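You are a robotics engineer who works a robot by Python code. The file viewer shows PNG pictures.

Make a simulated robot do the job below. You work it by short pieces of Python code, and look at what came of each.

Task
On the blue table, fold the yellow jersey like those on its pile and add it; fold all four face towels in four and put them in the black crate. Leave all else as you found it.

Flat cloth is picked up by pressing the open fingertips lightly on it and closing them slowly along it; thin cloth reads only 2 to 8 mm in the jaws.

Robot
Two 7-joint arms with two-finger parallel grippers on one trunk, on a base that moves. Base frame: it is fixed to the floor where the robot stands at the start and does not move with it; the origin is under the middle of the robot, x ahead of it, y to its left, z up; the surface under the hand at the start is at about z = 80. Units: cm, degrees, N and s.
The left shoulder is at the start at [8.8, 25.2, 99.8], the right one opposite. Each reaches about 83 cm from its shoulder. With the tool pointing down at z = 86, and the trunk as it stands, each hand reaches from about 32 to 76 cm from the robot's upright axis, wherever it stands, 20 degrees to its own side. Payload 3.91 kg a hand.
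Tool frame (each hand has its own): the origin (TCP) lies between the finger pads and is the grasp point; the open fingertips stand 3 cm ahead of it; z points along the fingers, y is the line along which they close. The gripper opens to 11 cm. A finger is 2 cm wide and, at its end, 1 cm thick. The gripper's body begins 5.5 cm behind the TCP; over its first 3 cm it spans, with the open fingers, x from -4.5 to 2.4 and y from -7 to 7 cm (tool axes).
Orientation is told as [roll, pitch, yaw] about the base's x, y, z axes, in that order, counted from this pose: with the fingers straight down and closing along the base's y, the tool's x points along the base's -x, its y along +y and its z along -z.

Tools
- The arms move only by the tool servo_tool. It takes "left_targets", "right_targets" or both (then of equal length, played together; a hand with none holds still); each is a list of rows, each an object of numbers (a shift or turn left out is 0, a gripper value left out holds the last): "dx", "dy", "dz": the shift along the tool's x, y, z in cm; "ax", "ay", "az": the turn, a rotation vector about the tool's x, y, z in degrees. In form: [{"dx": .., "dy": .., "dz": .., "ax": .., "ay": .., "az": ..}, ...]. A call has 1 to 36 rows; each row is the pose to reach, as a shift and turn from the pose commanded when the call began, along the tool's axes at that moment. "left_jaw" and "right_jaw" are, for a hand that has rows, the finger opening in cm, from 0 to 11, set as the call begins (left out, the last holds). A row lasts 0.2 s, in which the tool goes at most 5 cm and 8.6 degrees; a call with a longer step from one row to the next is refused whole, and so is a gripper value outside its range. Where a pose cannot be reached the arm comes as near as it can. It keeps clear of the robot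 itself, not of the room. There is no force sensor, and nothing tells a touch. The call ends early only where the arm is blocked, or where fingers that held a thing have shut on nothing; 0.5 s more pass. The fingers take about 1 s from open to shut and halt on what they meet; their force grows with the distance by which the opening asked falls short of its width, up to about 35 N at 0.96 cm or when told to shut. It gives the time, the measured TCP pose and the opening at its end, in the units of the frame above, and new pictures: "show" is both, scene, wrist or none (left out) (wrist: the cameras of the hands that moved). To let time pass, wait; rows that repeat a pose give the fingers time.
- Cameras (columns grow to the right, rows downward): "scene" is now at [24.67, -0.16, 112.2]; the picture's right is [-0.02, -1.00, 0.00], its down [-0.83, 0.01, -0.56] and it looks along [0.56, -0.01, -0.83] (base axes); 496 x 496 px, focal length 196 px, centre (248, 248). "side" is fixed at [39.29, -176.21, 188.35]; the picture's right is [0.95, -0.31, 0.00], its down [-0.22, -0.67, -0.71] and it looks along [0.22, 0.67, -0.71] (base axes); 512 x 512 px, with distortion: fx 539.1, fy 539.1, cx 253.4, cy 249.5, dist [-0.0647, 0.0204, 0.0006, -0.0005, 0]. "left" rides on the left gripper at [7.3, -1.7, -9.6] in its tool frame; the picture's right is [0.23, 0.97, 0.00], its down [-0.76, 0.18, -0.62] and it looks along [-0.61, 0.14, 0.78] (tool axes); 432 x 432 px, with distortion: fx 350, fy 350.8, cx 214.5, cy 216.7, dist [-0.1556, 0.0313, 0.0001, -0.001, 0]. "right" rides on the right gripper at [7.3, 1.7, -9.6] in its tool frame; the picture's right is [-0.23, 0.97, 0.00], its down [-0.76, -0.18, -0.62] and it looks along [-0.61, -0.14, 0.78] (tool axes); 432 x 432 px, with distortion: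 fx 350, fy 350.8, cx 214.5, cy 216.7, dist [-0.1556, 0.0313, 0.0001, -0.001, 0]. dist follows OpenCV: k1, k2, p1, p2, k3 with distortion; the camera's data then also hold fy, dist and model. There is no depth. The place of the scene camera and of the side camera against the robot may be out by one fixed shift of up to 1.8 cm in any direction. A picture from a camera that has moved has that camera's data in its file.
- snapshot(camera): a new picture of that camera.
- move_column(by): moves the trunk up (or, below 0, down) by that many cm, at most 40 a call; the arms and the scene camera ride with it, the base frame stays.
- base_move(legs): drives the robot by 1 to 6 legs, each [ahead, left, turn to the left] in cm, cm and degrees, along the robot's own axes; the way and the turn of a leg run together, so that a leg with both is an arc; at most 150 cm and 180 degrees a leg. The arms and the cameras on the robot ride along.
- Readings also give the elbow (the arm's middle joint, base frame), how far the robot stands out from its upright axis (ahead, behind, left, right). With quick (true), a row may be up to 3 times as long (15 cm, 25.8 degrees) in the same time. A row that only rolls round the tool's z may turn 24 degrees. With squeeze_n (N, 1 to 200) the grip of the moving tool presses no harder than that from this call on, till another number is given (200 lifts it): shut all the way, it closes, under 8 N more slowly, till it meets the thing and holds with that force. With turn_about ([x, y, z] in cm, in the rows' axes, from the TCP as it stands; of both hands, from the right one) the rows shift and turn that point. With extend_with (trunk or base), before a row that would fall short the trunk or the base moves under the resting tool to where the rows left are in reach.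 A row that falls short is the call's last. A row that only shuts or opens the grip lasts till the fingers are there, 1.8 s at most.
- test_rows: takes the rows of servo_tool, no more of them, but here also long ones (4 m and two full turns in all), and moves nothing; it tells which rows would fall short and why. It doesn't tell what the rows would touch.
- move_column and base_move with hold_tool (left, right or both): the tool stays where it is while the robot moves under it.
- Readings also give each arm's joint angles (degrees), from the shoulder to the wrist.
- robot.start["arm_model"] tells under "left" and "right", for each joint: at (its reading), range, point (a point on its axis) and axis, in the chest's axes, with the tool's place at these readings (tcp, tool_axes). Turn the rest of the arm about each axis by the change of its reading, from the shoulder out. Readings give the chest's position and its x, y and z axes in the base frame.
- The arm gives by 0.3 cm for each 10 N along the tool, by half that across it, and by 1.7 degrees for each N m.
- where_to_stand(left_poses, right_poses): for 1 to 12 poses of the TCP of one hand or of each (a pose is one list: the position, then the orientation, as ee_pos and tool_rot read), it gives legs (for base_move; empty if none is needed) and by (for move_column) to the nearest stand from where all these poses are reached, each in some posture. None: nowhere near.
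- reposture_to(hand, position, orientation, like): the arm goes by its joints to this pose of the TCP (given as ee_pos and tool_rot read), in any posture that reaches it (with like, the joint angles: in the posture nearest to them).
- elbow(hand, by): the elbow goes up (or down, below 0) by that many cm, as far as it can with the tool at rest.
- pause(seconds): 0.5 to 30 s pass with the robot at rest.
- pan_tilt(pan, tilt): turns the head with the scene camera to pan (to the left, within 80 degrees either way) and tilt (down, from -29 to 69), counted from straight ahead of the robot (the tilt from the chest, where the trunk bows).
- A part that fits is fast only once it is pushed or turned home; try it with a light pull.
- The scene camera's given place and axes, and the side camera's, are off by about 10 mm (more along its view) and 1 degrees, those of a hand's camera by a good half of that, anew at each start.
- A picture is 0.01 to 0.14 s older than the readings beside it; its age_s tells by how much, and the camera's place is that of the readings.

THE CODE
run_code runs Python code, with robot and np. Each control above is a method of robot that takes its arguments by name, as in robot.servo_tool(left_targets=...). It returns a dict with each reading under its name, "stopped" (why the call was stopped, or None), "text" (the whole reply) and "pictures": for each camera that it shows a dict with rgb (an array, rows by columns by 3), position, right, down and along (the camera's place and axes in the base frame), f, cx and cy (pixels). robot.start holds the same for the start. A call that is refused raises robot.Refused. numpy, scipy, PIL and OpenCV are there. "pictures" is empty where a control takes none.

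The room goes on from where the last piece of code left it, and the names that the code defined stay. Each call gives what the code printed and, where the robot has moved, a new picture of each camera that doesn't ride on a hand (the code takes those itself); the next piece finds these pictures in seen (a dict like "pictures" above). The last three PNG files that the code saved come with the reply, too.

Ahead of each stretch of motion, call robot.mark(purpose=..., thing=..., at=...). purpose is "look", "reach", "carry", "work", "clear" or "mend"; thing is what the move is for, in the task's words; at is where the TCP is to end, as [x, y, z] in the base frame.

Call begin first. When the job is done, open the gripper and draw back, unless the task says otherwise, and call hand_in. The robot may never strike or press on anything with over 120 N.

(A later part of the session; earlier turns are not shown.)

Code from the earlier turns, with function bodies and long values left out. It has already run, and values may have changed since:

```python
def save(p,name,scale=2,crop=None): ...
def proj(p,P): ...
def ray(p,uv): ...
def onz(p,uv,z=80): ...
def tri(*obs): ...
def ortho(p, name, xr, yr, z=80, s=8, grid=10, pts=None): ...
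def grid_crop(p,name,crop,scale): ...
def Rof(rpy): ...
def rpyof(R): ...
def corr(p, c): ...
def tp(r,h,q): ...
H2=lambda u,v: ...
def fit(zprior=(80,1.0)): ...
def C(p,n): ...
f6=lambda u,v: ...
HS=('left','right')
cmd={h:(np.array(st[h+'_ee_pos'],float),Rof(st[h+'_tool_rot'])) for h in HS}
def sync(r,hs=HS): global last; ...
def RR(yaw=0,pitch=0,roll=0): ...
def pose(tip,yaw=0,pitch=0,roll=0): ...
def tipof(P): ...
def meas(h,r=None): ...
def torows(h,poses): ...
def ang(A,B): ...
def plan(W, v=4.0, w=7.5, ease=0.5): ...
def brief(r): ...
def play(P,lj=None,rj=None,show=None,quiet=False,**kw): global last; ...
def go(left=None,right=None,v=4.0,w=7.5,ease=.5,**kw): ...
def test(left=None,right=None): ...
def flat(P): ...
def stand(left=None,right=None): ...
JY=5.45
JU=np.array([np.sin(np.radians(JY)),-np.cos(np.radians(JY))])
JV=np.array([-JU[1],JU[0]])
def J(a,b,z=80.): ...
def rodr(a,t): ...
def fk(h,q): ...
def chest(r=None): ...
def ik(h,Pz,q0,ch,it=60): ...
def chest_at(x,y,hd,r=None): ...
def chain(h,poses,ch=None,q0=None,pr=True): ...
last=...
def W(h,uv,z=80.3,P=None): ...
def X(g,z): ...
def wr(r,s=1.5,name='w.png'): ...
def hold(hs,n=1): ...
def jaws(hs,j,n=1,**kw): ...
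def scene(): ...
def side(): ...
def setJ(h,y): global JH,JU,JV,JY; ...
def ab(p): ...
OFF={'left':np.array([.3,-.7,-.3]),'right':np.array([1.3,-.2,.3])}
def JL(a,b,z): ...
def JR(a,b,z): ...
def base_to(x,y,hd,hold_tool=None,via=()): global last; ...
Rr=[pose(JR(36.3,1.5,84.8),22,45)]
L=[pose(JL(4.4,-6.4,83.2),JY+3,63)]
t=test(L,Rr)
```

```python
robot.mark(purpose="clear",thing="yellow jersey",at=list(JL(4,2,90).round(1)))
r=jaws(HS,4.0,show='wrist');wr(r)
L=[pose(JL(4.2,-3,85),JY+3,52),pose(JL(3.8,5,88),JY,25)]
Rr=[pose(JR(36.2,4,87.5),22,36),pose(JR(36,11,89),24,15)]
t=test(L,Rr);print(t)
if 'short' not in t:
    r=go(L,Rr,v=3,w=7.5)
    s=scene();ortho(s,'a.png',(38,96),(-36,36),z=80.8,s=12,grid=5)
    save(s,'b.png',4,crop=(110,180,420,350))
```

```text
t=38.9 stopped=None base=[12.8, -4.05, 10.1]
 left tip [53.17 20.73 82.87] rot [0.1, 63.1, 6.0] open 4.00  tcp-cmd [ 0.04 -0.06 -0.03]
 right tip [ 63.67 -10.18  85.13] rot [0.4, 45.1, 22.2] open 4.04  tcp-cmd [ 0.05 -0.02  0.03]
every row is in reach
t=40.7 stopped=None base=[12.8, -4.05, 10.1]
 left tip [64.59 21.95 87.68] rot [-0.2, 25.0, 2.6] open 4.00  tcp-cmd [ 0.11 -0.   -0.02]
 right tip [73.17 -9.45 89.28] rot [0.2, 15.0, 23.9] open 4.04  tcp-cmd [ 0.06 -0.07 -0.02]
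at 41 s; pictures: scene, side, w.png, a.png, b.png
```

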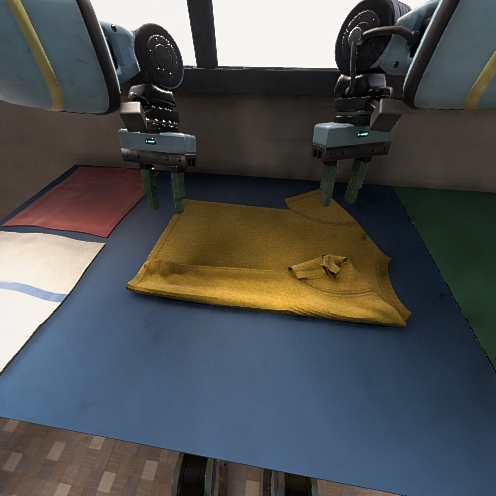

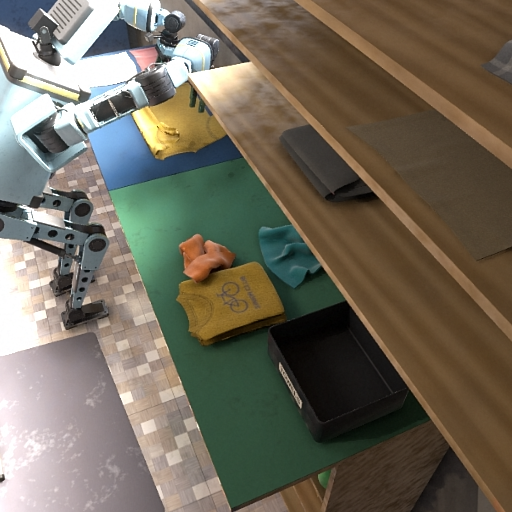

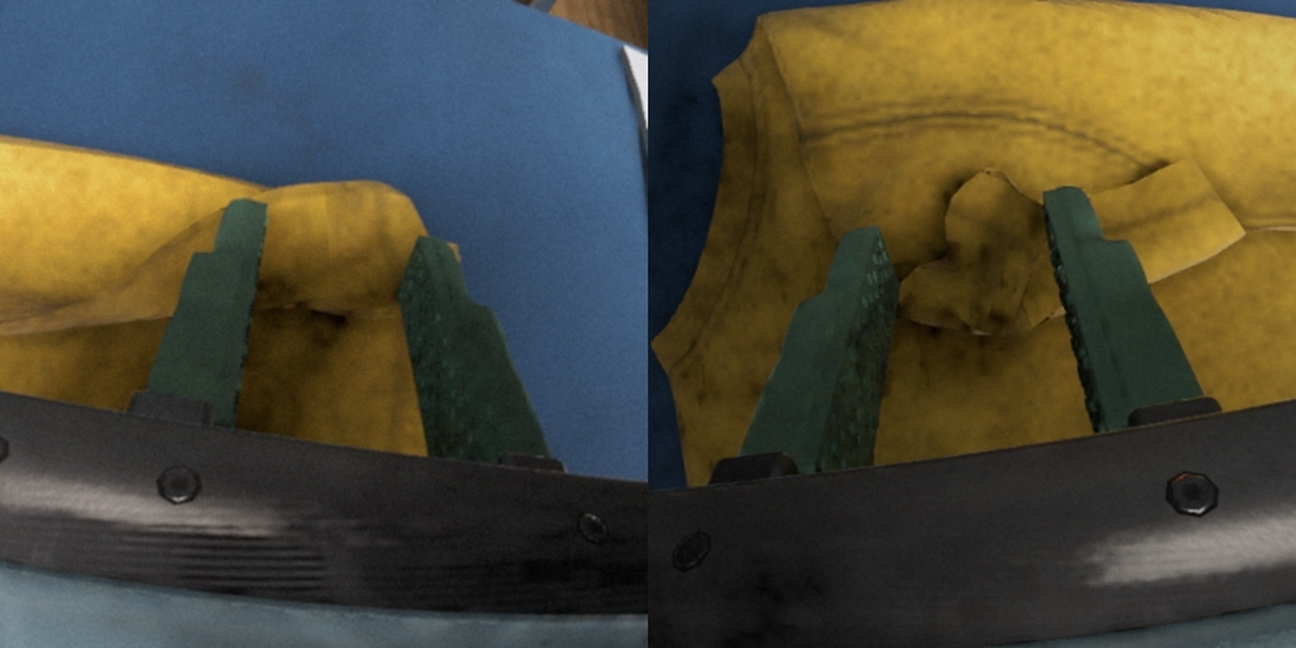

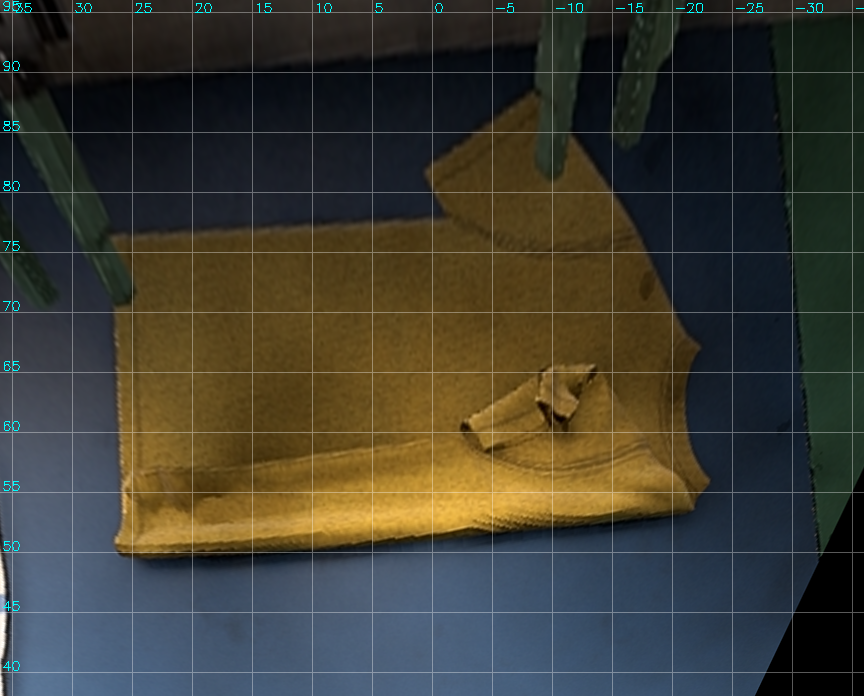

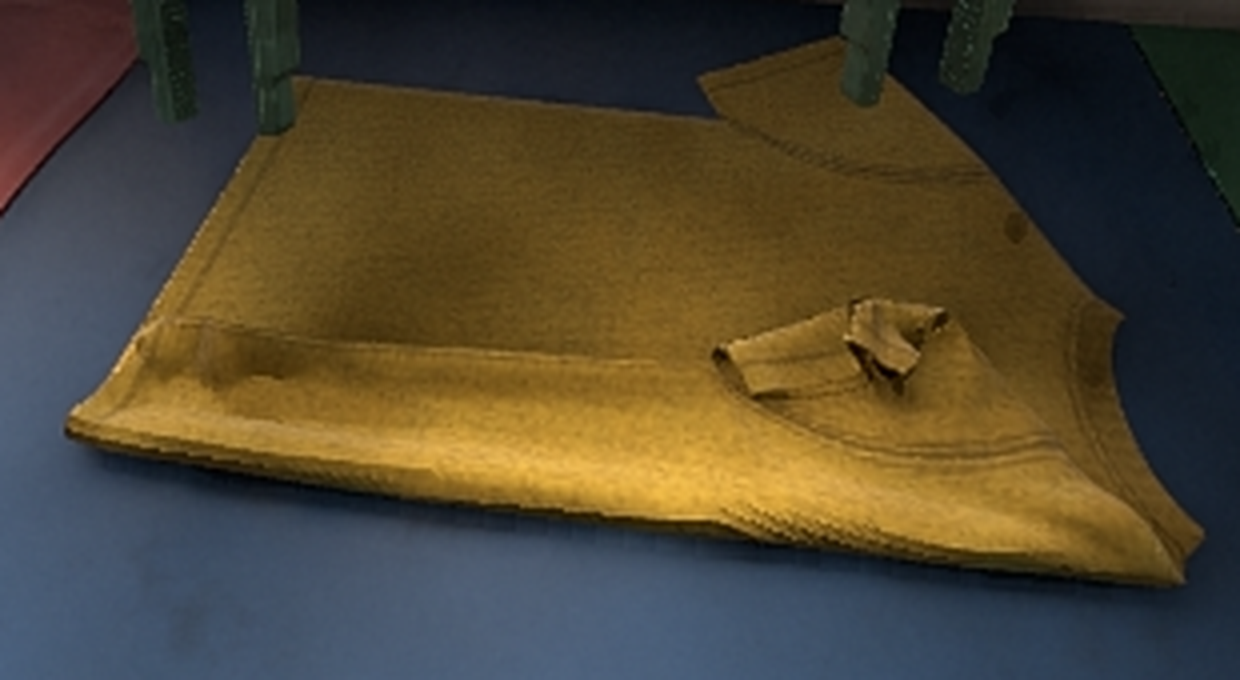

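```python
n_=np.array([.89,.45]);c_=np.array([60.5,-7.3])+OFF['right'][:2]
robot.mark(purpose="work",thing="yellow jersey",at=list(X(c_+8*n_,85).round(1)))
Rr=[pose(X(c_-1*n_,87),26,15),pose(X(c_-4*n_,84.5),26,15),pose(X(c_-3.5*n_,82.2),26,15)]
R2=[pose(X(c_+7.5*n_,82.0),26,15),pose(X(c_+11*n_,85),26,8)]
t=test(None,Rr+R2);print(t)
if 'short' not in t:
    r=go(None,Rr,v=3,rj=4.4,show='wrist');save(r['pictures']['right'],'c.png',1.5)
    r=go(None,R2,v=1.6)
    s=scene();ortho(s,'a.png',(38,96),(-36,36),z=80.8,s=12,grid=5)
    save(s,'b.png',4,crop=(110,180,420,350))
```

```text
every row is in reach
t=42.6 stopped=None base=[12.8, -4.05, 10.1]
 left tip [64.56 21.94 87.71] rot [-0.2, 25.1, 2.7] open 4.00  tcp-cmd [ 0.08 -0.01  0.01]
 right tip [58.72 -9.09 82.23] rot [0.2, 15.0, 25.8] open 4.44  tcp-cmd [ 0.04 -0.03  0.03]
t=45.1 stopped=None base=[12.8, -4.05, 10.1]
 left tip [64.56 21.94 87.7 ] rot [-0.2, 25.1, 2.7] open 4.00  tcp-cmd [ 0.08 -0.01  0.  ]
 right tip [71.6  -2.5  85.06] rot [0.0, 8.0, 26.0] open 4.44  tcp-cmd [0.01 0.05 0.06]
at 45 s; pictures: scene, side, c.png, a.png, b.png
```

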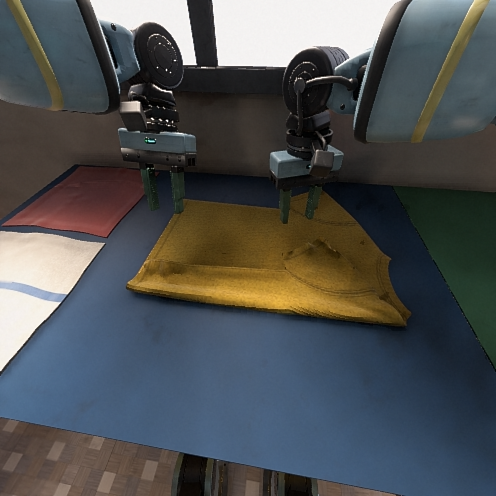

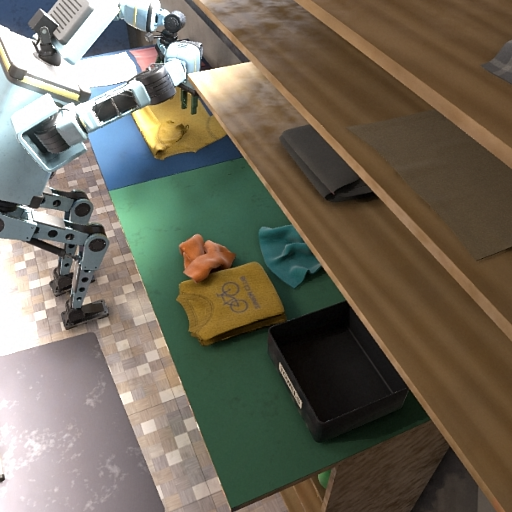

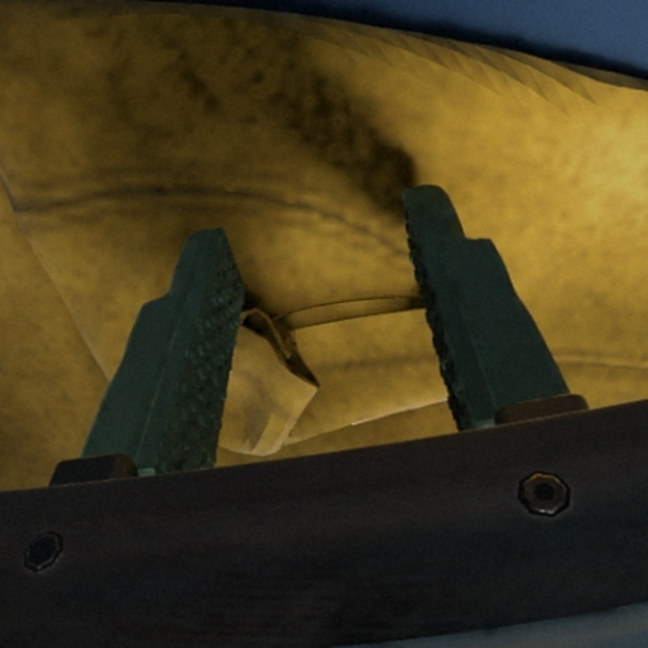

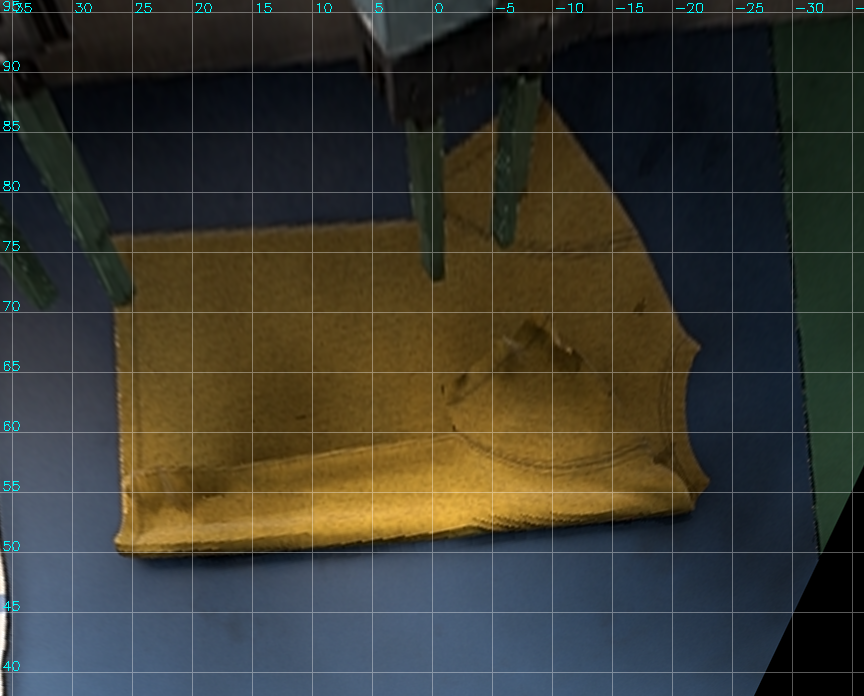

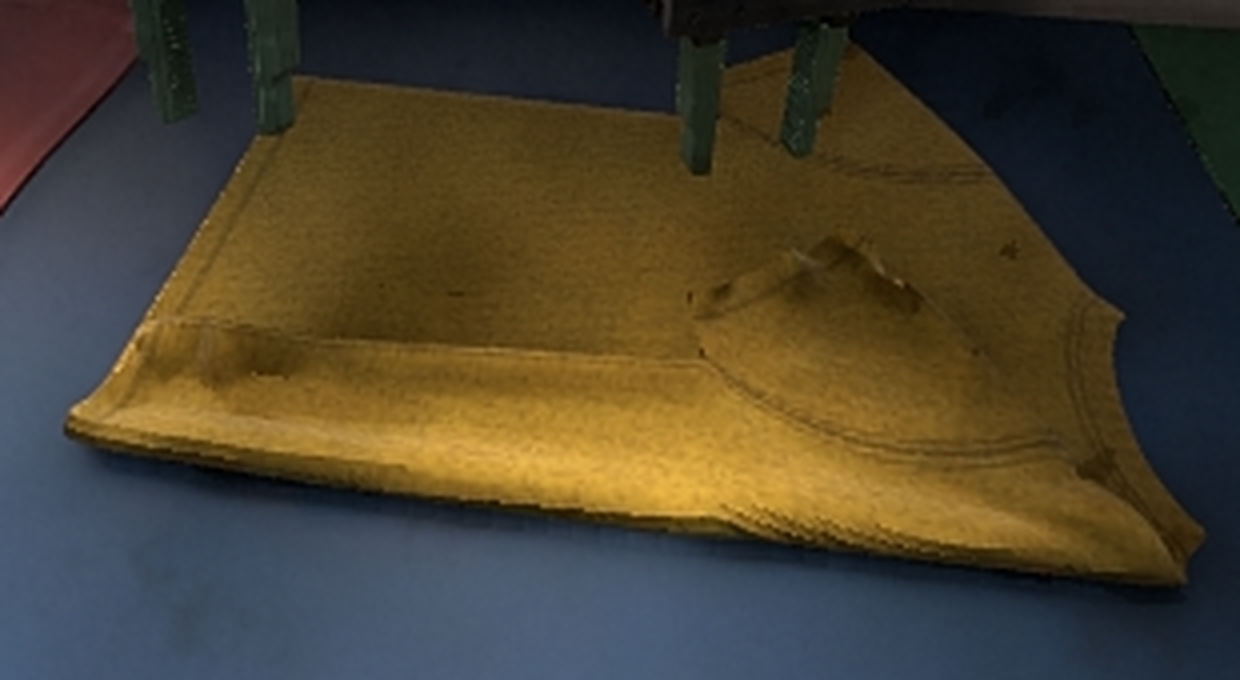

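```python
gl=np.array([76.4,26.9])+3.2*JU-1.6*JV+OFF['left'][:2]
e=np.array([81.5,.5])-np.array([88.3,-8.7]);e/=np.linalg.norm(e);nrm=np.array([-e[1],e[0]])
gr=np.array([88.3,-8.7])+3.3*e+1.6*nrm+OFF['right'][:2]; yr=-np.degrees(np.arctan2(e[0],e[1]))
print(gl,gr,yr)
L=[pose(X(gl,85),JY,0),pose(X(gl,80),JY,0)];Rr=[pose(X(gr,85.5),30,-12),pose(X(gr,80.5),30,-10)]
t=test(L,Rr);print(t)
if 'short' not in t:
    robot.mark(purpose="reach",thing="yellow jersey",at=list(Rr[1][0].round(1)))
    r=go(L[0],Rr[0],rj=4.0,show='wrist');wr(r)
```

```text
[75.26394644 22.92314935] [86.35182767 -7.19724443] 36.46923439005186
every row is in reach
t=46.3 stopped=None base=[12.8, -4.05, 10.1]
 left tip [75.36 22.92 84.96] rot [0.3, 0.2, 2.7] open 4.00  tcp-cmd [ 0.11 -0.02 -0.04]
 right tip [86.39 -7.16 85.43] rot [0.0, -11.9, 30.1] open 4.04  tcp-cmd [ 0.04  0.04 -0.06]
at 46 s; pictures: scene, side, w.png
```

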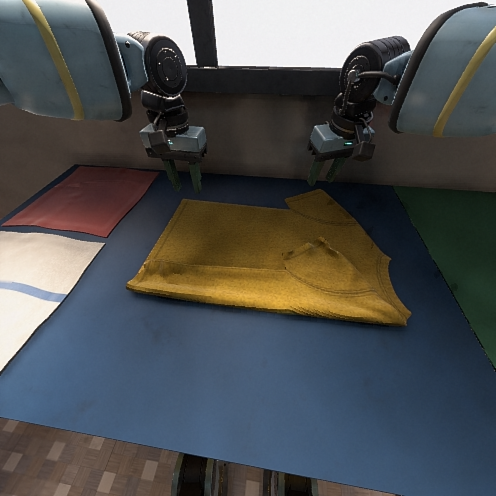

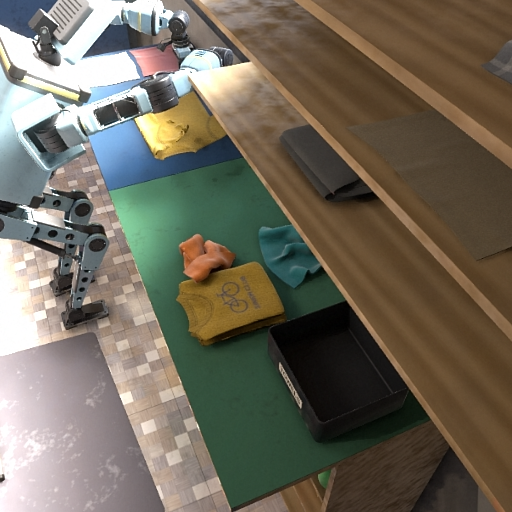

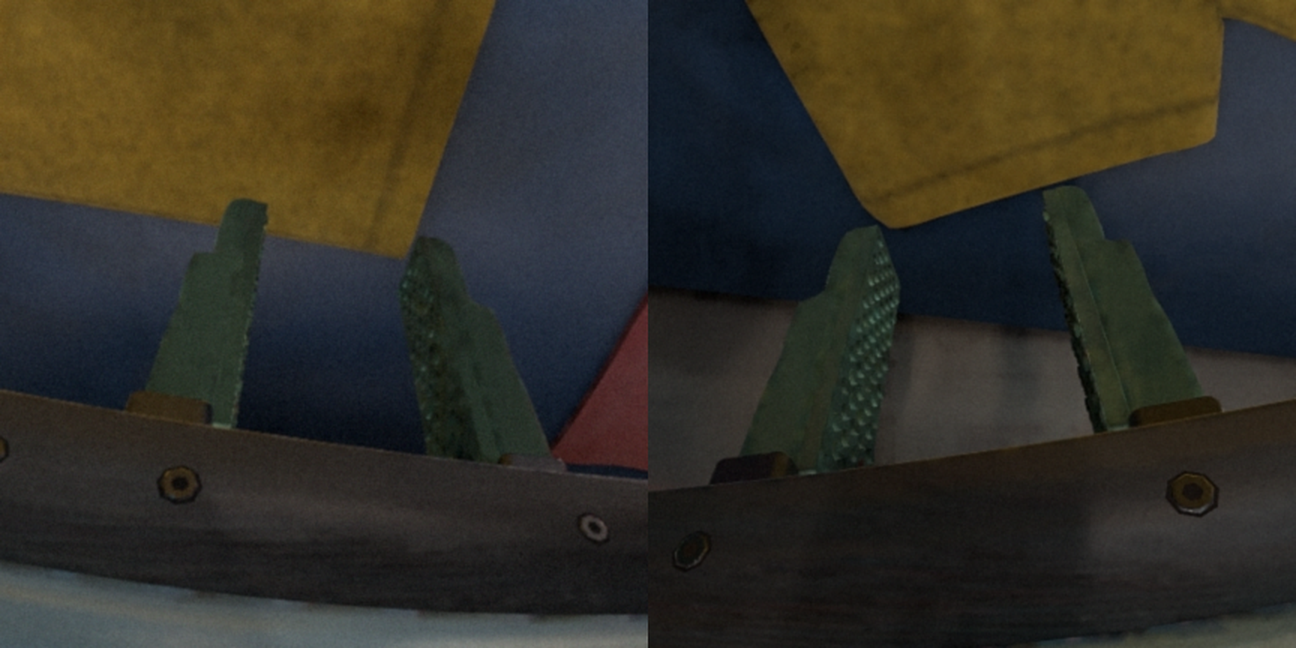

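```python
def Ww(h,uv,z=80.3,P=None,off=None):
    P=P or last['pictures']
    if off is None: off=648 if (h=='right' and 'left' in P) else 0
    return onz(C(P[h],h),((uv[0]-off+.5)/1.5-.5,(uv[1]+.5)/1.5-.5),z)
cl=Ww('left',(407,259),80.2);o=Ww('right',(880,234),80.6);u_=Ww('right',(1217,140),80.6)
print(cl,o,u_,Ww('right',(1000,320),80.2))
gl=cl[:2]+3.2*JU-1.5*JV
e=(u_-o)[:2];e/=np.linalg.norm(e);nrm=np.array([-e[1],e[0]]);gr=o[:2]+3.4*e+1.5*nrm;er=e
print(gl,gr,e)
def press(G,give=.22,v=1.5,step=.45,zmin=78.6,show='wrist',pre=1.8):
    # G: hand -> (xy,z guess,yaw,pitch); lower till the arm gives a little
    z={h:G[h][1] for h in G};mk=lambda h,zz:pose(X(G[h][0],zz),*G[h][2:])
    r=play(plan({h:[mk(h,z[h]+pre),mk(h,z[h])] for h in G},v=v,ease=.8),quiet=True,show=show)
    for k in range(5):
        if r['stopped']: break
        d={h:meas(h)[0][2]-cmd[h][0][2] for h in G}
        todo={}
        for h in G:
            if d[h]<.1: todo[h]=z[h]-step
            elif d[h]>give+.3 or d[h]<give-.1: todo[h]=z[h]+d[h]-give
        if not todo or min(todo.values())<zmin: break
        z.update(todo); r=play({h:[mk(h,z[h])] for h in G},quiet=True,show=show)
    print(brief(r));return r
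r=press({'left':(gl,79.9,JY,0),'right':(gr,80.4,32,-10)});wr(r)
```

```text
[77.60563828 26.57628854 80.2       ] [90.75991968 -8.95362178 80.6       ] [83.61490714  0.98722847 80.6       ] [94.67376044 -2.76605991 80.2       ]
[76.26945665 23.30449718] [87.55753076 -7.0682292 ] [-0.58363747  0.81201435]
t=48.1 stopped=None base=[12.8, -4.05, 10.1]
 left tip [76.27 23.3  79.9 ] rot [0.1, -0.2, 2.8] open 4.00  tcp-cmd [-0.01 -0.01  0.45]
 right tip [87.56 -7.04 80.83] rot [-0.1, -10.2, 31.8] open 4.04  tcp-cmd [-0.01  0.02  0.43]
at 48 s; pictures: scene, side, w.png
```

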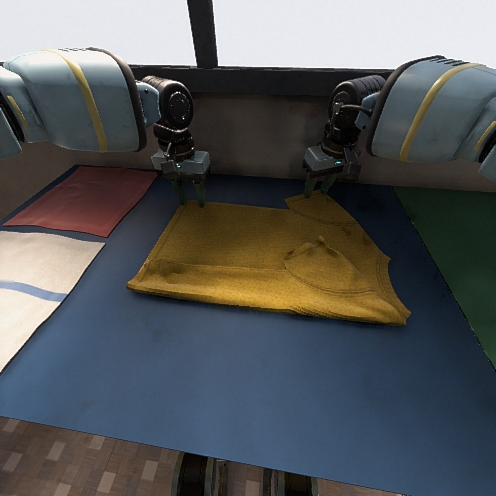

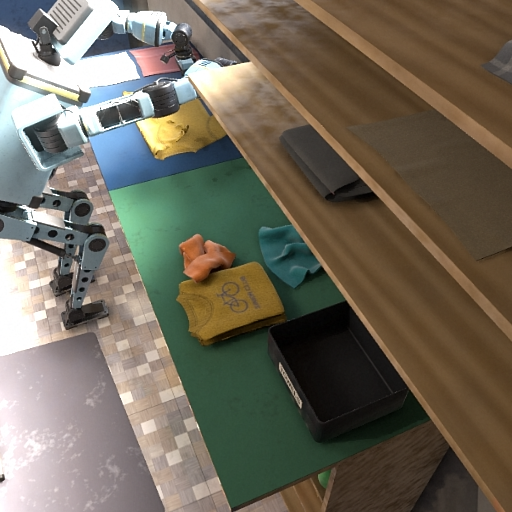

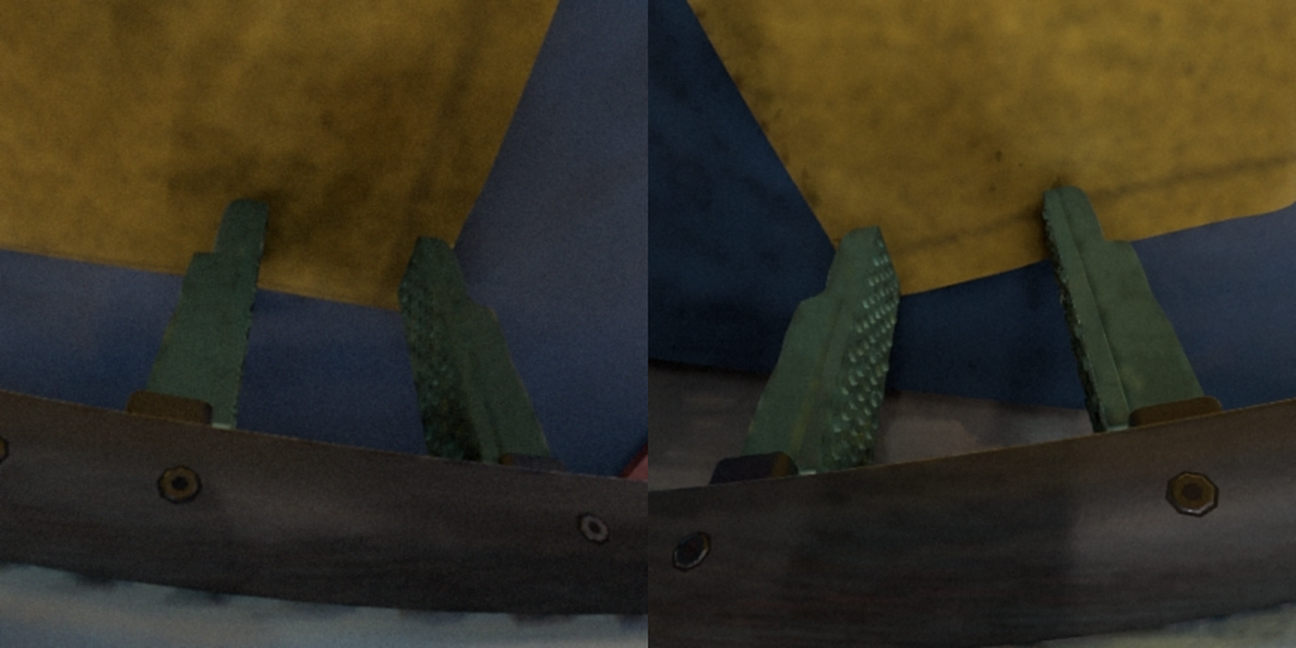

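```python
def pinch(D,o0=4.0,give=.25,steps=None,show='wrist'):
    # D: hand -> shift (xy) of the hand over the whole closing
    P0={h:(np.r_[cmd[h][0][:2],meas(h)[0][2]-give],cmd[h][1]) for h in D}
    steps=steps or [x for x in np.linspace(o0,0,int(np.ceil(o0/1.4))+1)[1:]]
    for j in steps:
        f=min(1,(o0-j)/(o0-.4))
        r=play({h:[(P0[h][0]+f*np.r_[np.asarray(D[h],float)[:2],0],P0[h][1])] for h in D},lj=float(j),rj=float(j),quiet=True,show=show if j==steps[-1] else None)
    print(brief(r));return r
r=pinch({'left':1.4*JU,'right':1.4*er});wr(r)
s=scene();ortho(s,'a.png',(38,96),(-36,36),z=80.6,s=12,grid=5)
```

```text
t=50.8 stopped=None base=[12.8, -4.05, 10.1]
 left tip [76.41 22.03 79.94] rot [0.3, -0.2, 2.9] open 0.46  tcp-cmd [0.06 0.1  0.29]
 right tip [86.78 -5.95 80.82] rot [0.0, -10.3, 31.7] open 0.49  tcp-cmd [ 0.02 -0.02  0.24]
at 51 s; pictures: scene, side, w.png, a.png
```

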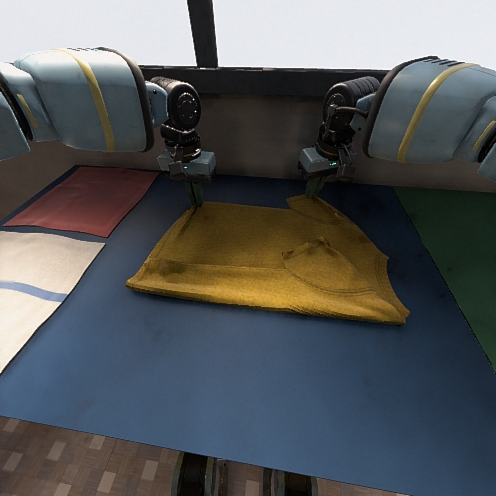

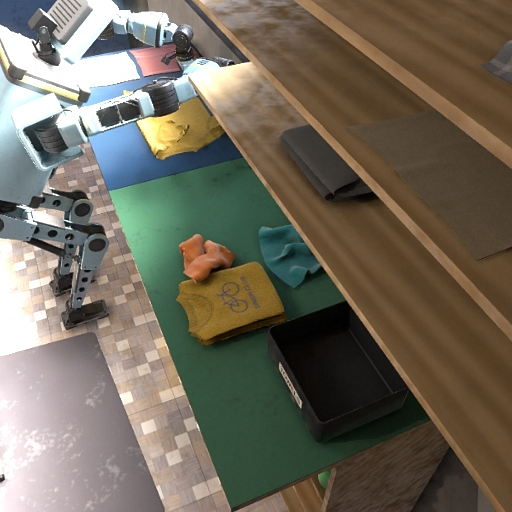

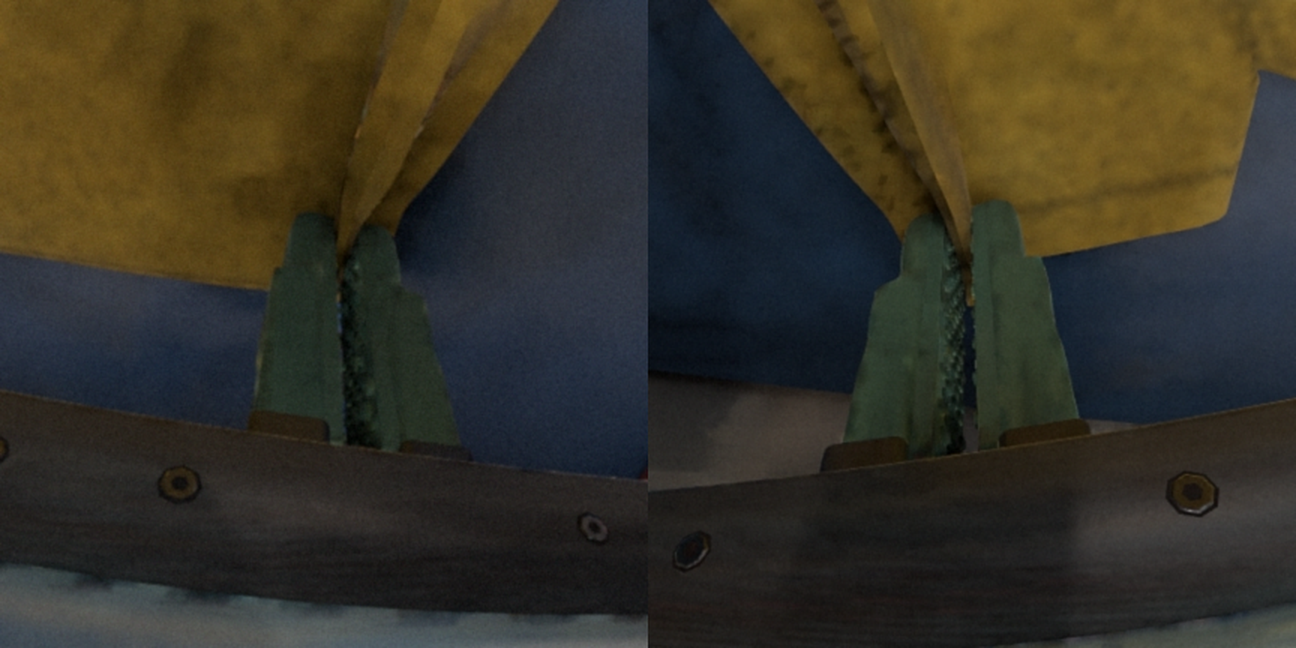

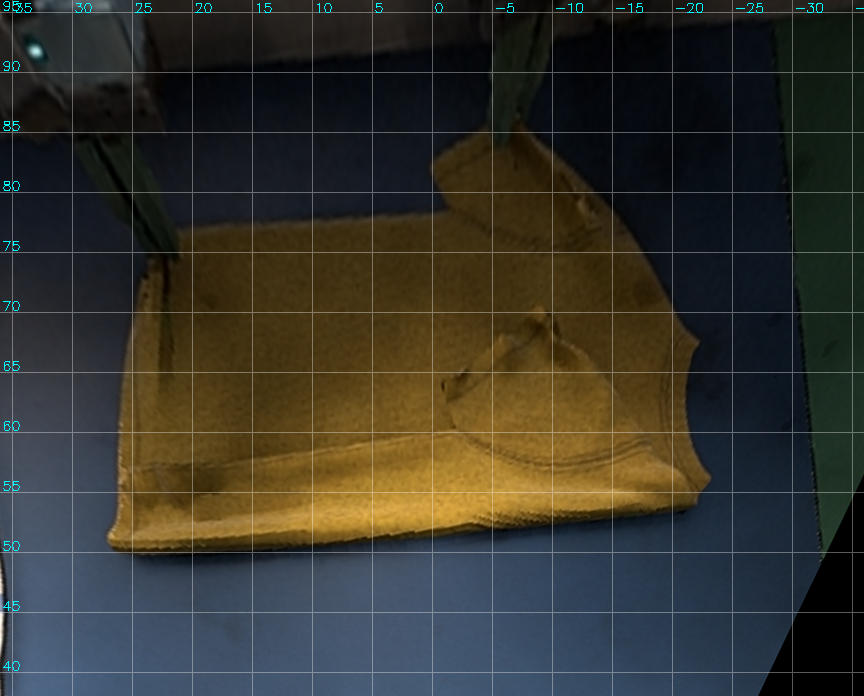

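```python
OFF={'left':np.array([.8,-.4,-.3]),'right':np.array([1.6,-.2,.4])}
print(ab(tipof(cmd['left'])-OFF['left']),ab(tipof(cmd['right'])-OFF['right']))
robot.mark(purpose="work",thing="yellow jersey",at=list(JL(4.4,6.5,85.5).round(1)))
L=[pose(JL(4.6,15,82.6),JY,-15),pose(JL(4.5,12.5,84),JY,-32),pose(JL(4.4,10.3,84.2),JY,-45),pose(JL(4.4,8.6,83.8),JY,-52)]
Rr=[pose(JR(35,21.5,85.5),22,-22),pose(JR(36.3,16,89.3),10,-36),pose(JR(36.7,9,89.3),-2,-48),pose(JR(36.4,3.5,86),-12,-55)]
t=test(L,Rr);print(t)
if 'short' not in t:
    r=go(L,Rr,v=2.0,w=6,show='wrist');wr(r)
    s=scene();ortho(s,'a.png',(38,96),(-36,36),z=80.8,s=12,grid=5)
    save(side()['rgb'],'c.png',6,crop=(95,50,255,180))
```

```text
[ 4.7 16.3] [33.2 24.5]
every row is in reach
t=54.1 stopped=None base=[12.8, -4.05, 10.1]
 left tip [68.62 21.79 83.46] rot [-0.1, -52.2, 3.0] open 0.45  tcp-cmd [-0.   -0.05 -0.05]
 right tip [ 65.98 -10.12  86.44] rot [0.1, -54.9, -12.3] open 0.49  tcp-cmd [0.05 0.07 0.05]
at 54 s; pictures: scene, side, w.png, a.png, c.png
```

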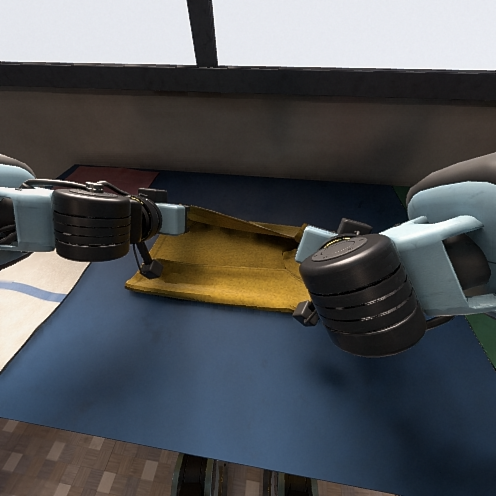

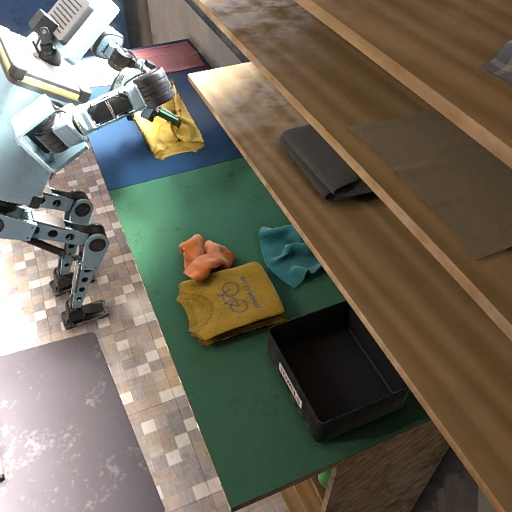

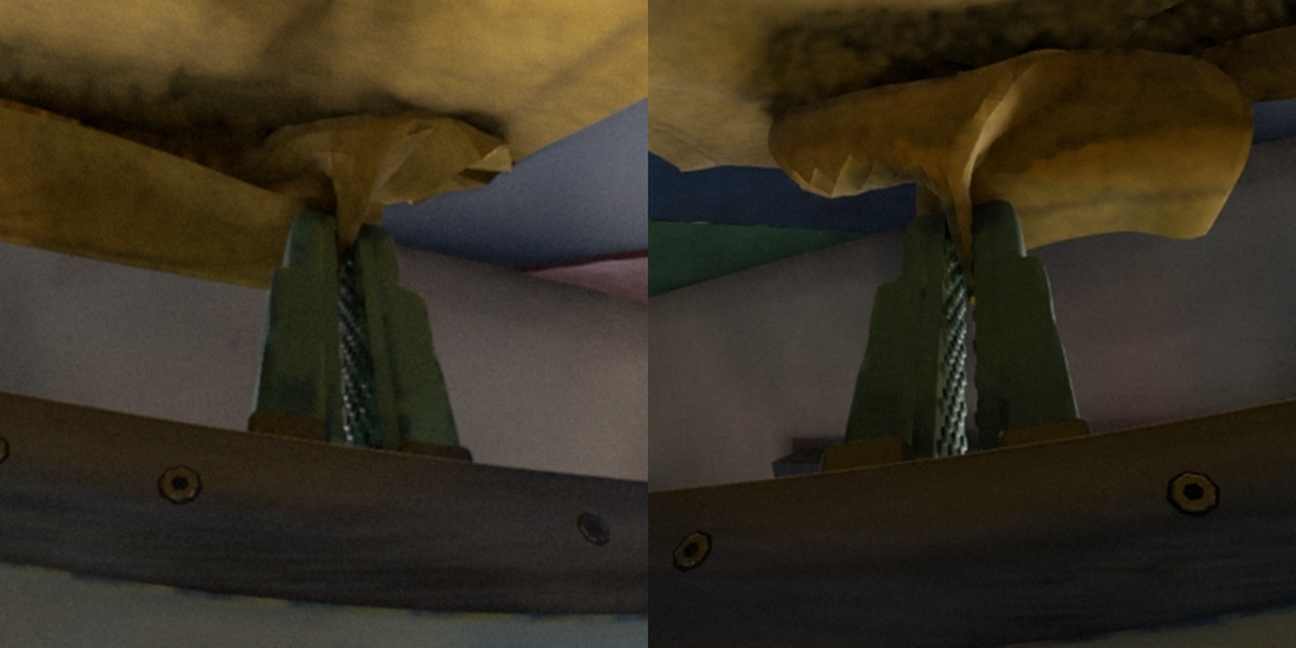

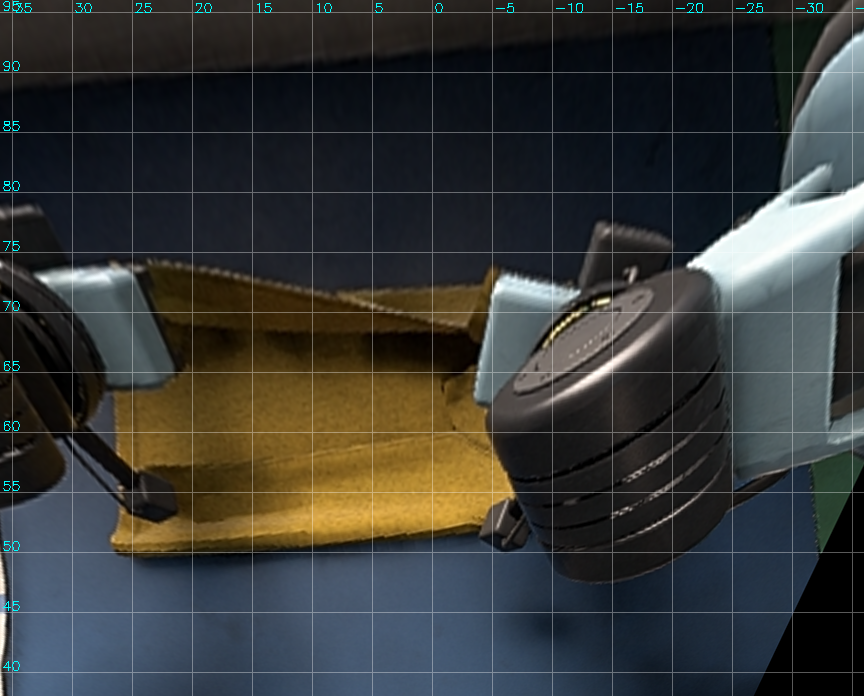

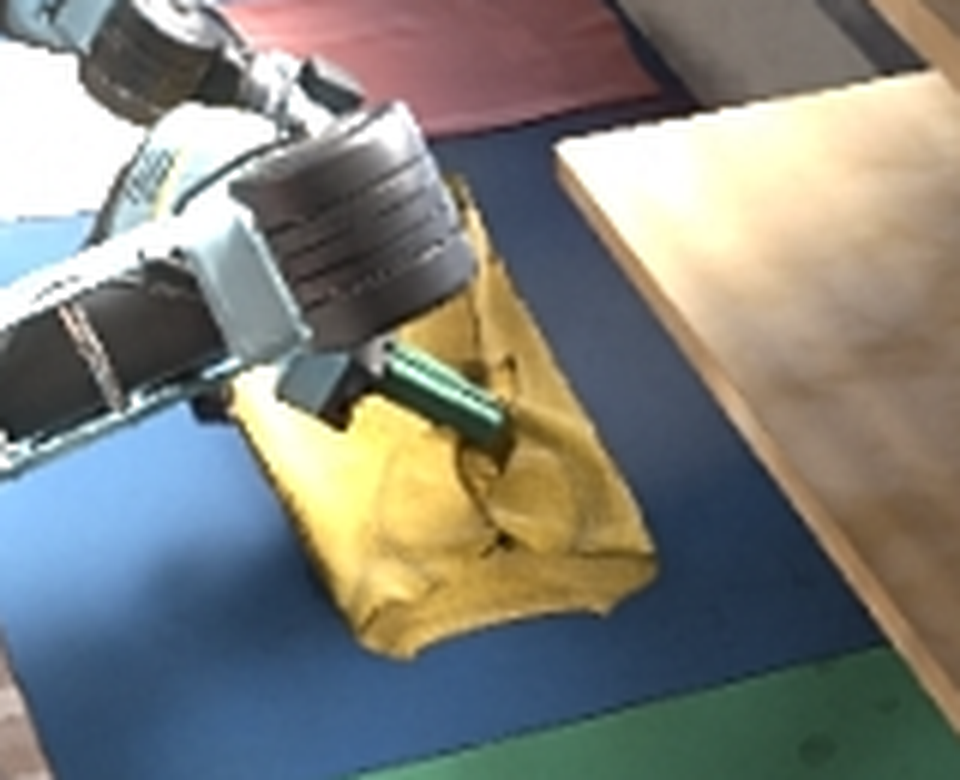

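```python
sd=side();ortho(sd,'a.png',(44,80),(-30,36),z=81,s=14,grid=5)
```

```text
at 54 s; pictures: a.png
```

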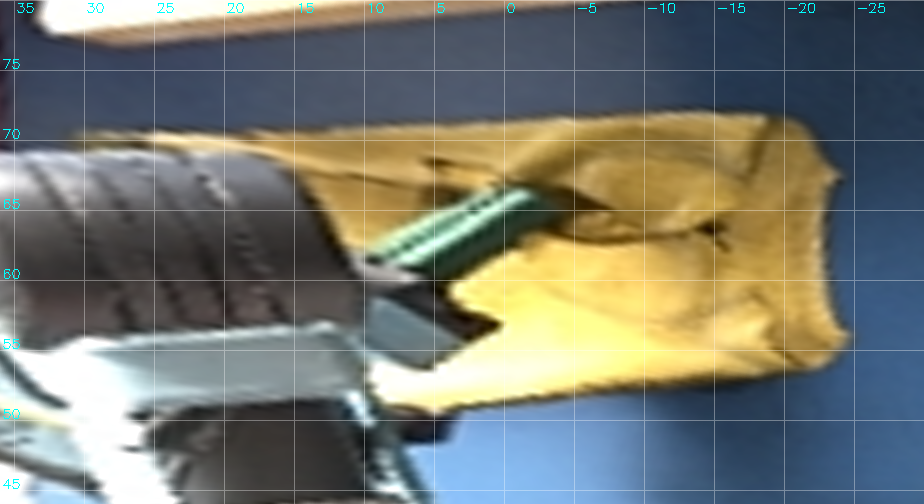

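```python
L=[pose(JL(4.4,7.2,83.7),JY,-52)];Rr=[pose(JR(36.2,2.0,85.8),-16,-56)]
r=go(L,Rr,v=1,w=5,quiet=True)
robot.mark(purpose="clear",thing="yellow jersey",at=list(JL(3,-2,93).round(1)))
r=jaws(HS,4.4,quiet=True)
L=[pose(JL(4.2,4,85.5),JY,-45),pose(JL(2,0,92),JY,-15)]
Rr=[pose(JR(36,-.5,87.5),-16,-48),pose(JR(37,1,91),-22,-15)]
t=test(L,Rr);print(t)
if 'short' not in t:
    r=go(L,Rr,v=3,w=7.5,show='wrist');wr(r)
    s=scene();ortho(s,'a.png',(38,96),(-36,36),z=81,s=12,grid=5)
    save(side()['rgb'],'c.png',6,crop=(95,50,255,180))
```

```text
every row is in reach
t=57.8 stopped=None base=[12.8, -4.05, 10.1]
 left tip [59.97 23.79 91.75] rot [-0.2, -14.9, 2.9] open 4.35  tcp-cmd [ 0.07 -0.    0.05]
 right tip [ 63.55 -10.9   91.4 ] rot [0.1, -15.1, -22.0] open 4.39  tcp-cmd [0.07 0.   0.  ]
at 58 s; pictures: scene, side, w.png, a.png, c.png
```

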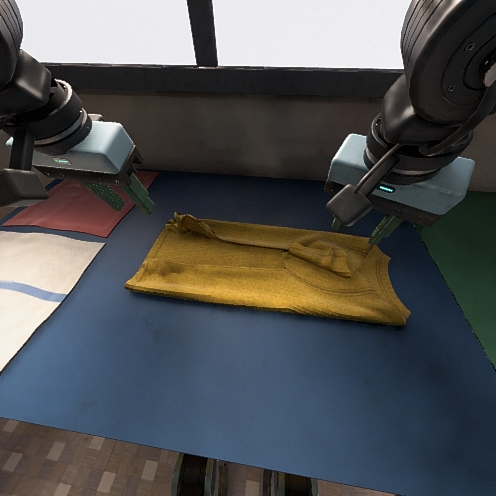

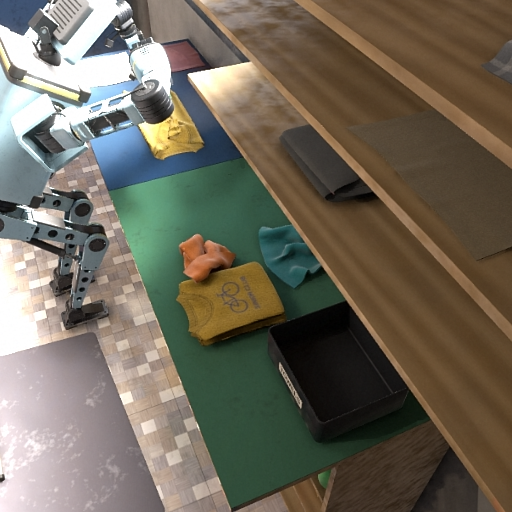

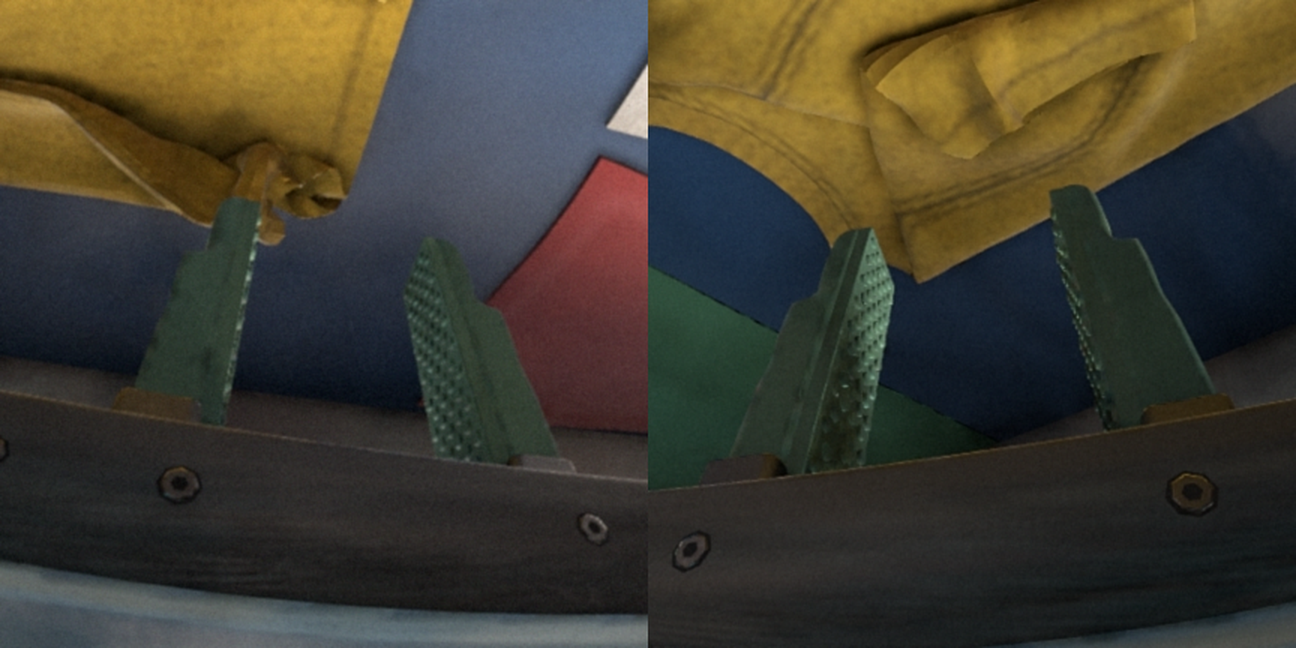

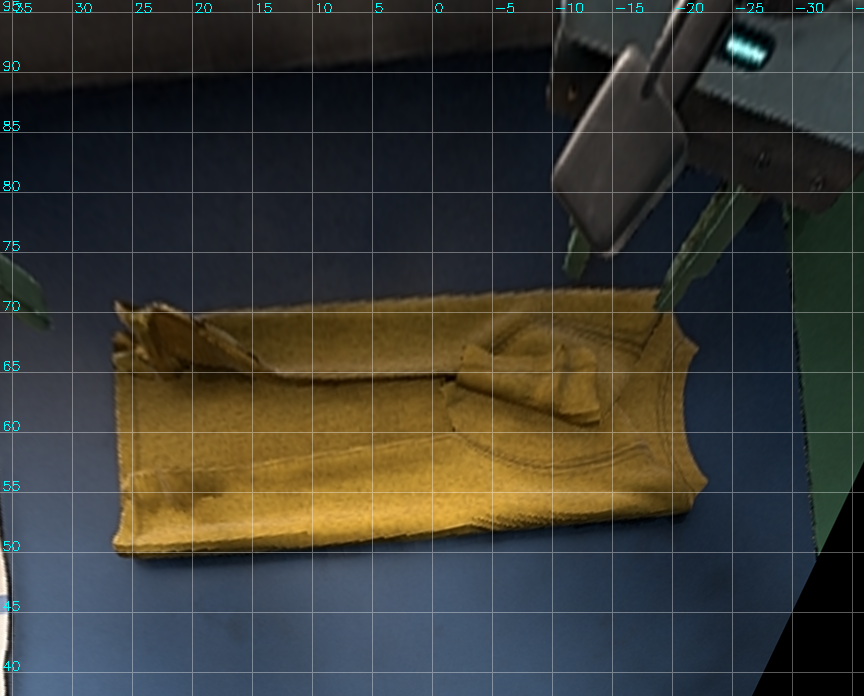

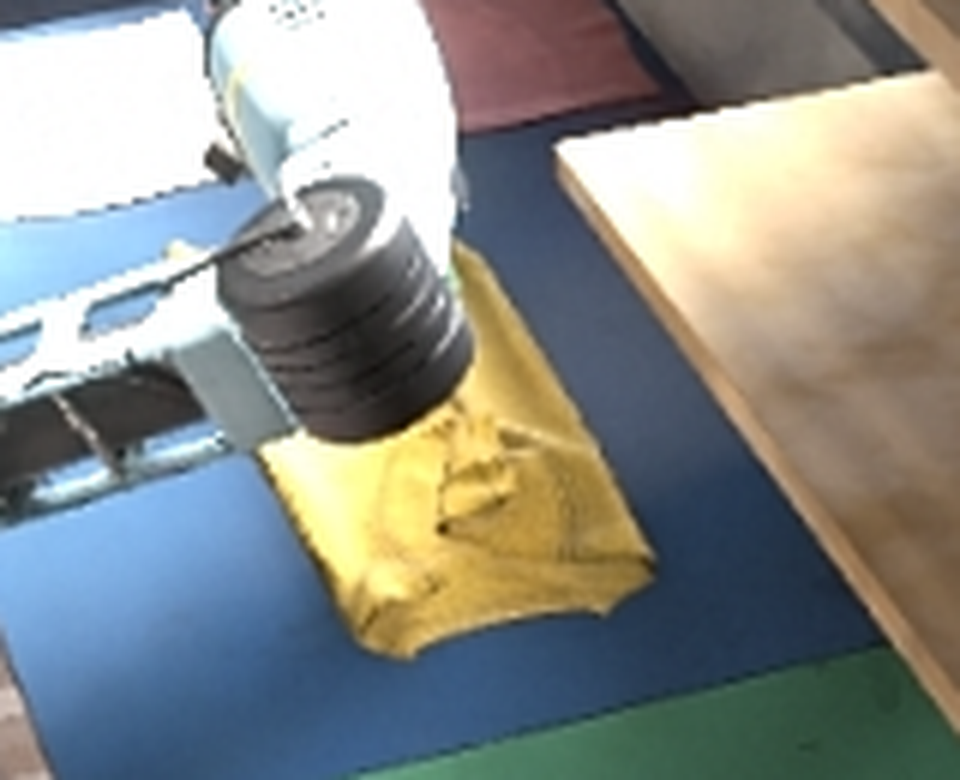

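```python
def wcam(h,P=None,off=True):
    q=C((P or last['pictures'])[h],h)
    if off: q['position']=q['position']-OFF[h]
    return q
def uvw(h,uv,both=True): return ((uv[0]-(648 if h=='right' and both else 0)+.5)/1.5-.5,(uv[1]+.5)/1.5-.5)
def ouv(p,uv,xr,yr,s,z): return proj(p,[xr[1]-uv[1]/s,yr[1]-uv[0]/s,z])
o_=lambda uv:ouv(s,uv,(38,96),(-36,36),12,81)
for a,b in [((864,62),(598,422)),((1195,40),(465,345)),((915,283),(668,289)),((970,157),(596,368))]:
    print(tri((wcam('right'),uvw('right',a)),(s,o_(b))))
for a,b in [((275,243),(118,302)),((345,205),(114,338))]:
    print(tri((wcam('left'),uvw('left',a)),(s,o_(b))))
save(s,'b.png',4,crop=(110,180,420,350))
```

```text
(array([ 59.27889546, -12.66065425,  83.21676396]), [0.16961650880901694, 0.16961650880902165])
(array([65.25697734, -2.56846073, 83.14078021]), [0.06993936437113485, 0.06993936437114599])
(array([ 67.94210288, -17.23281334,  84.73508262]), [0.08319086717574856, 0.08319086717574761])
(array([ 66.7165066 , -13.68234414,  79.59498356]), [0.6360580925385866, 0.6360580925385793])
(array([66.95431776, 23.15983274, 84.68886191]), [0.11697869780987669, 0.11697869780988812])
(array([67.30739169, 26.42206336, 80.87831454]), [0.47540734658601275, 0.47540734658597833])
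at 58 s; pictures: b.png
```

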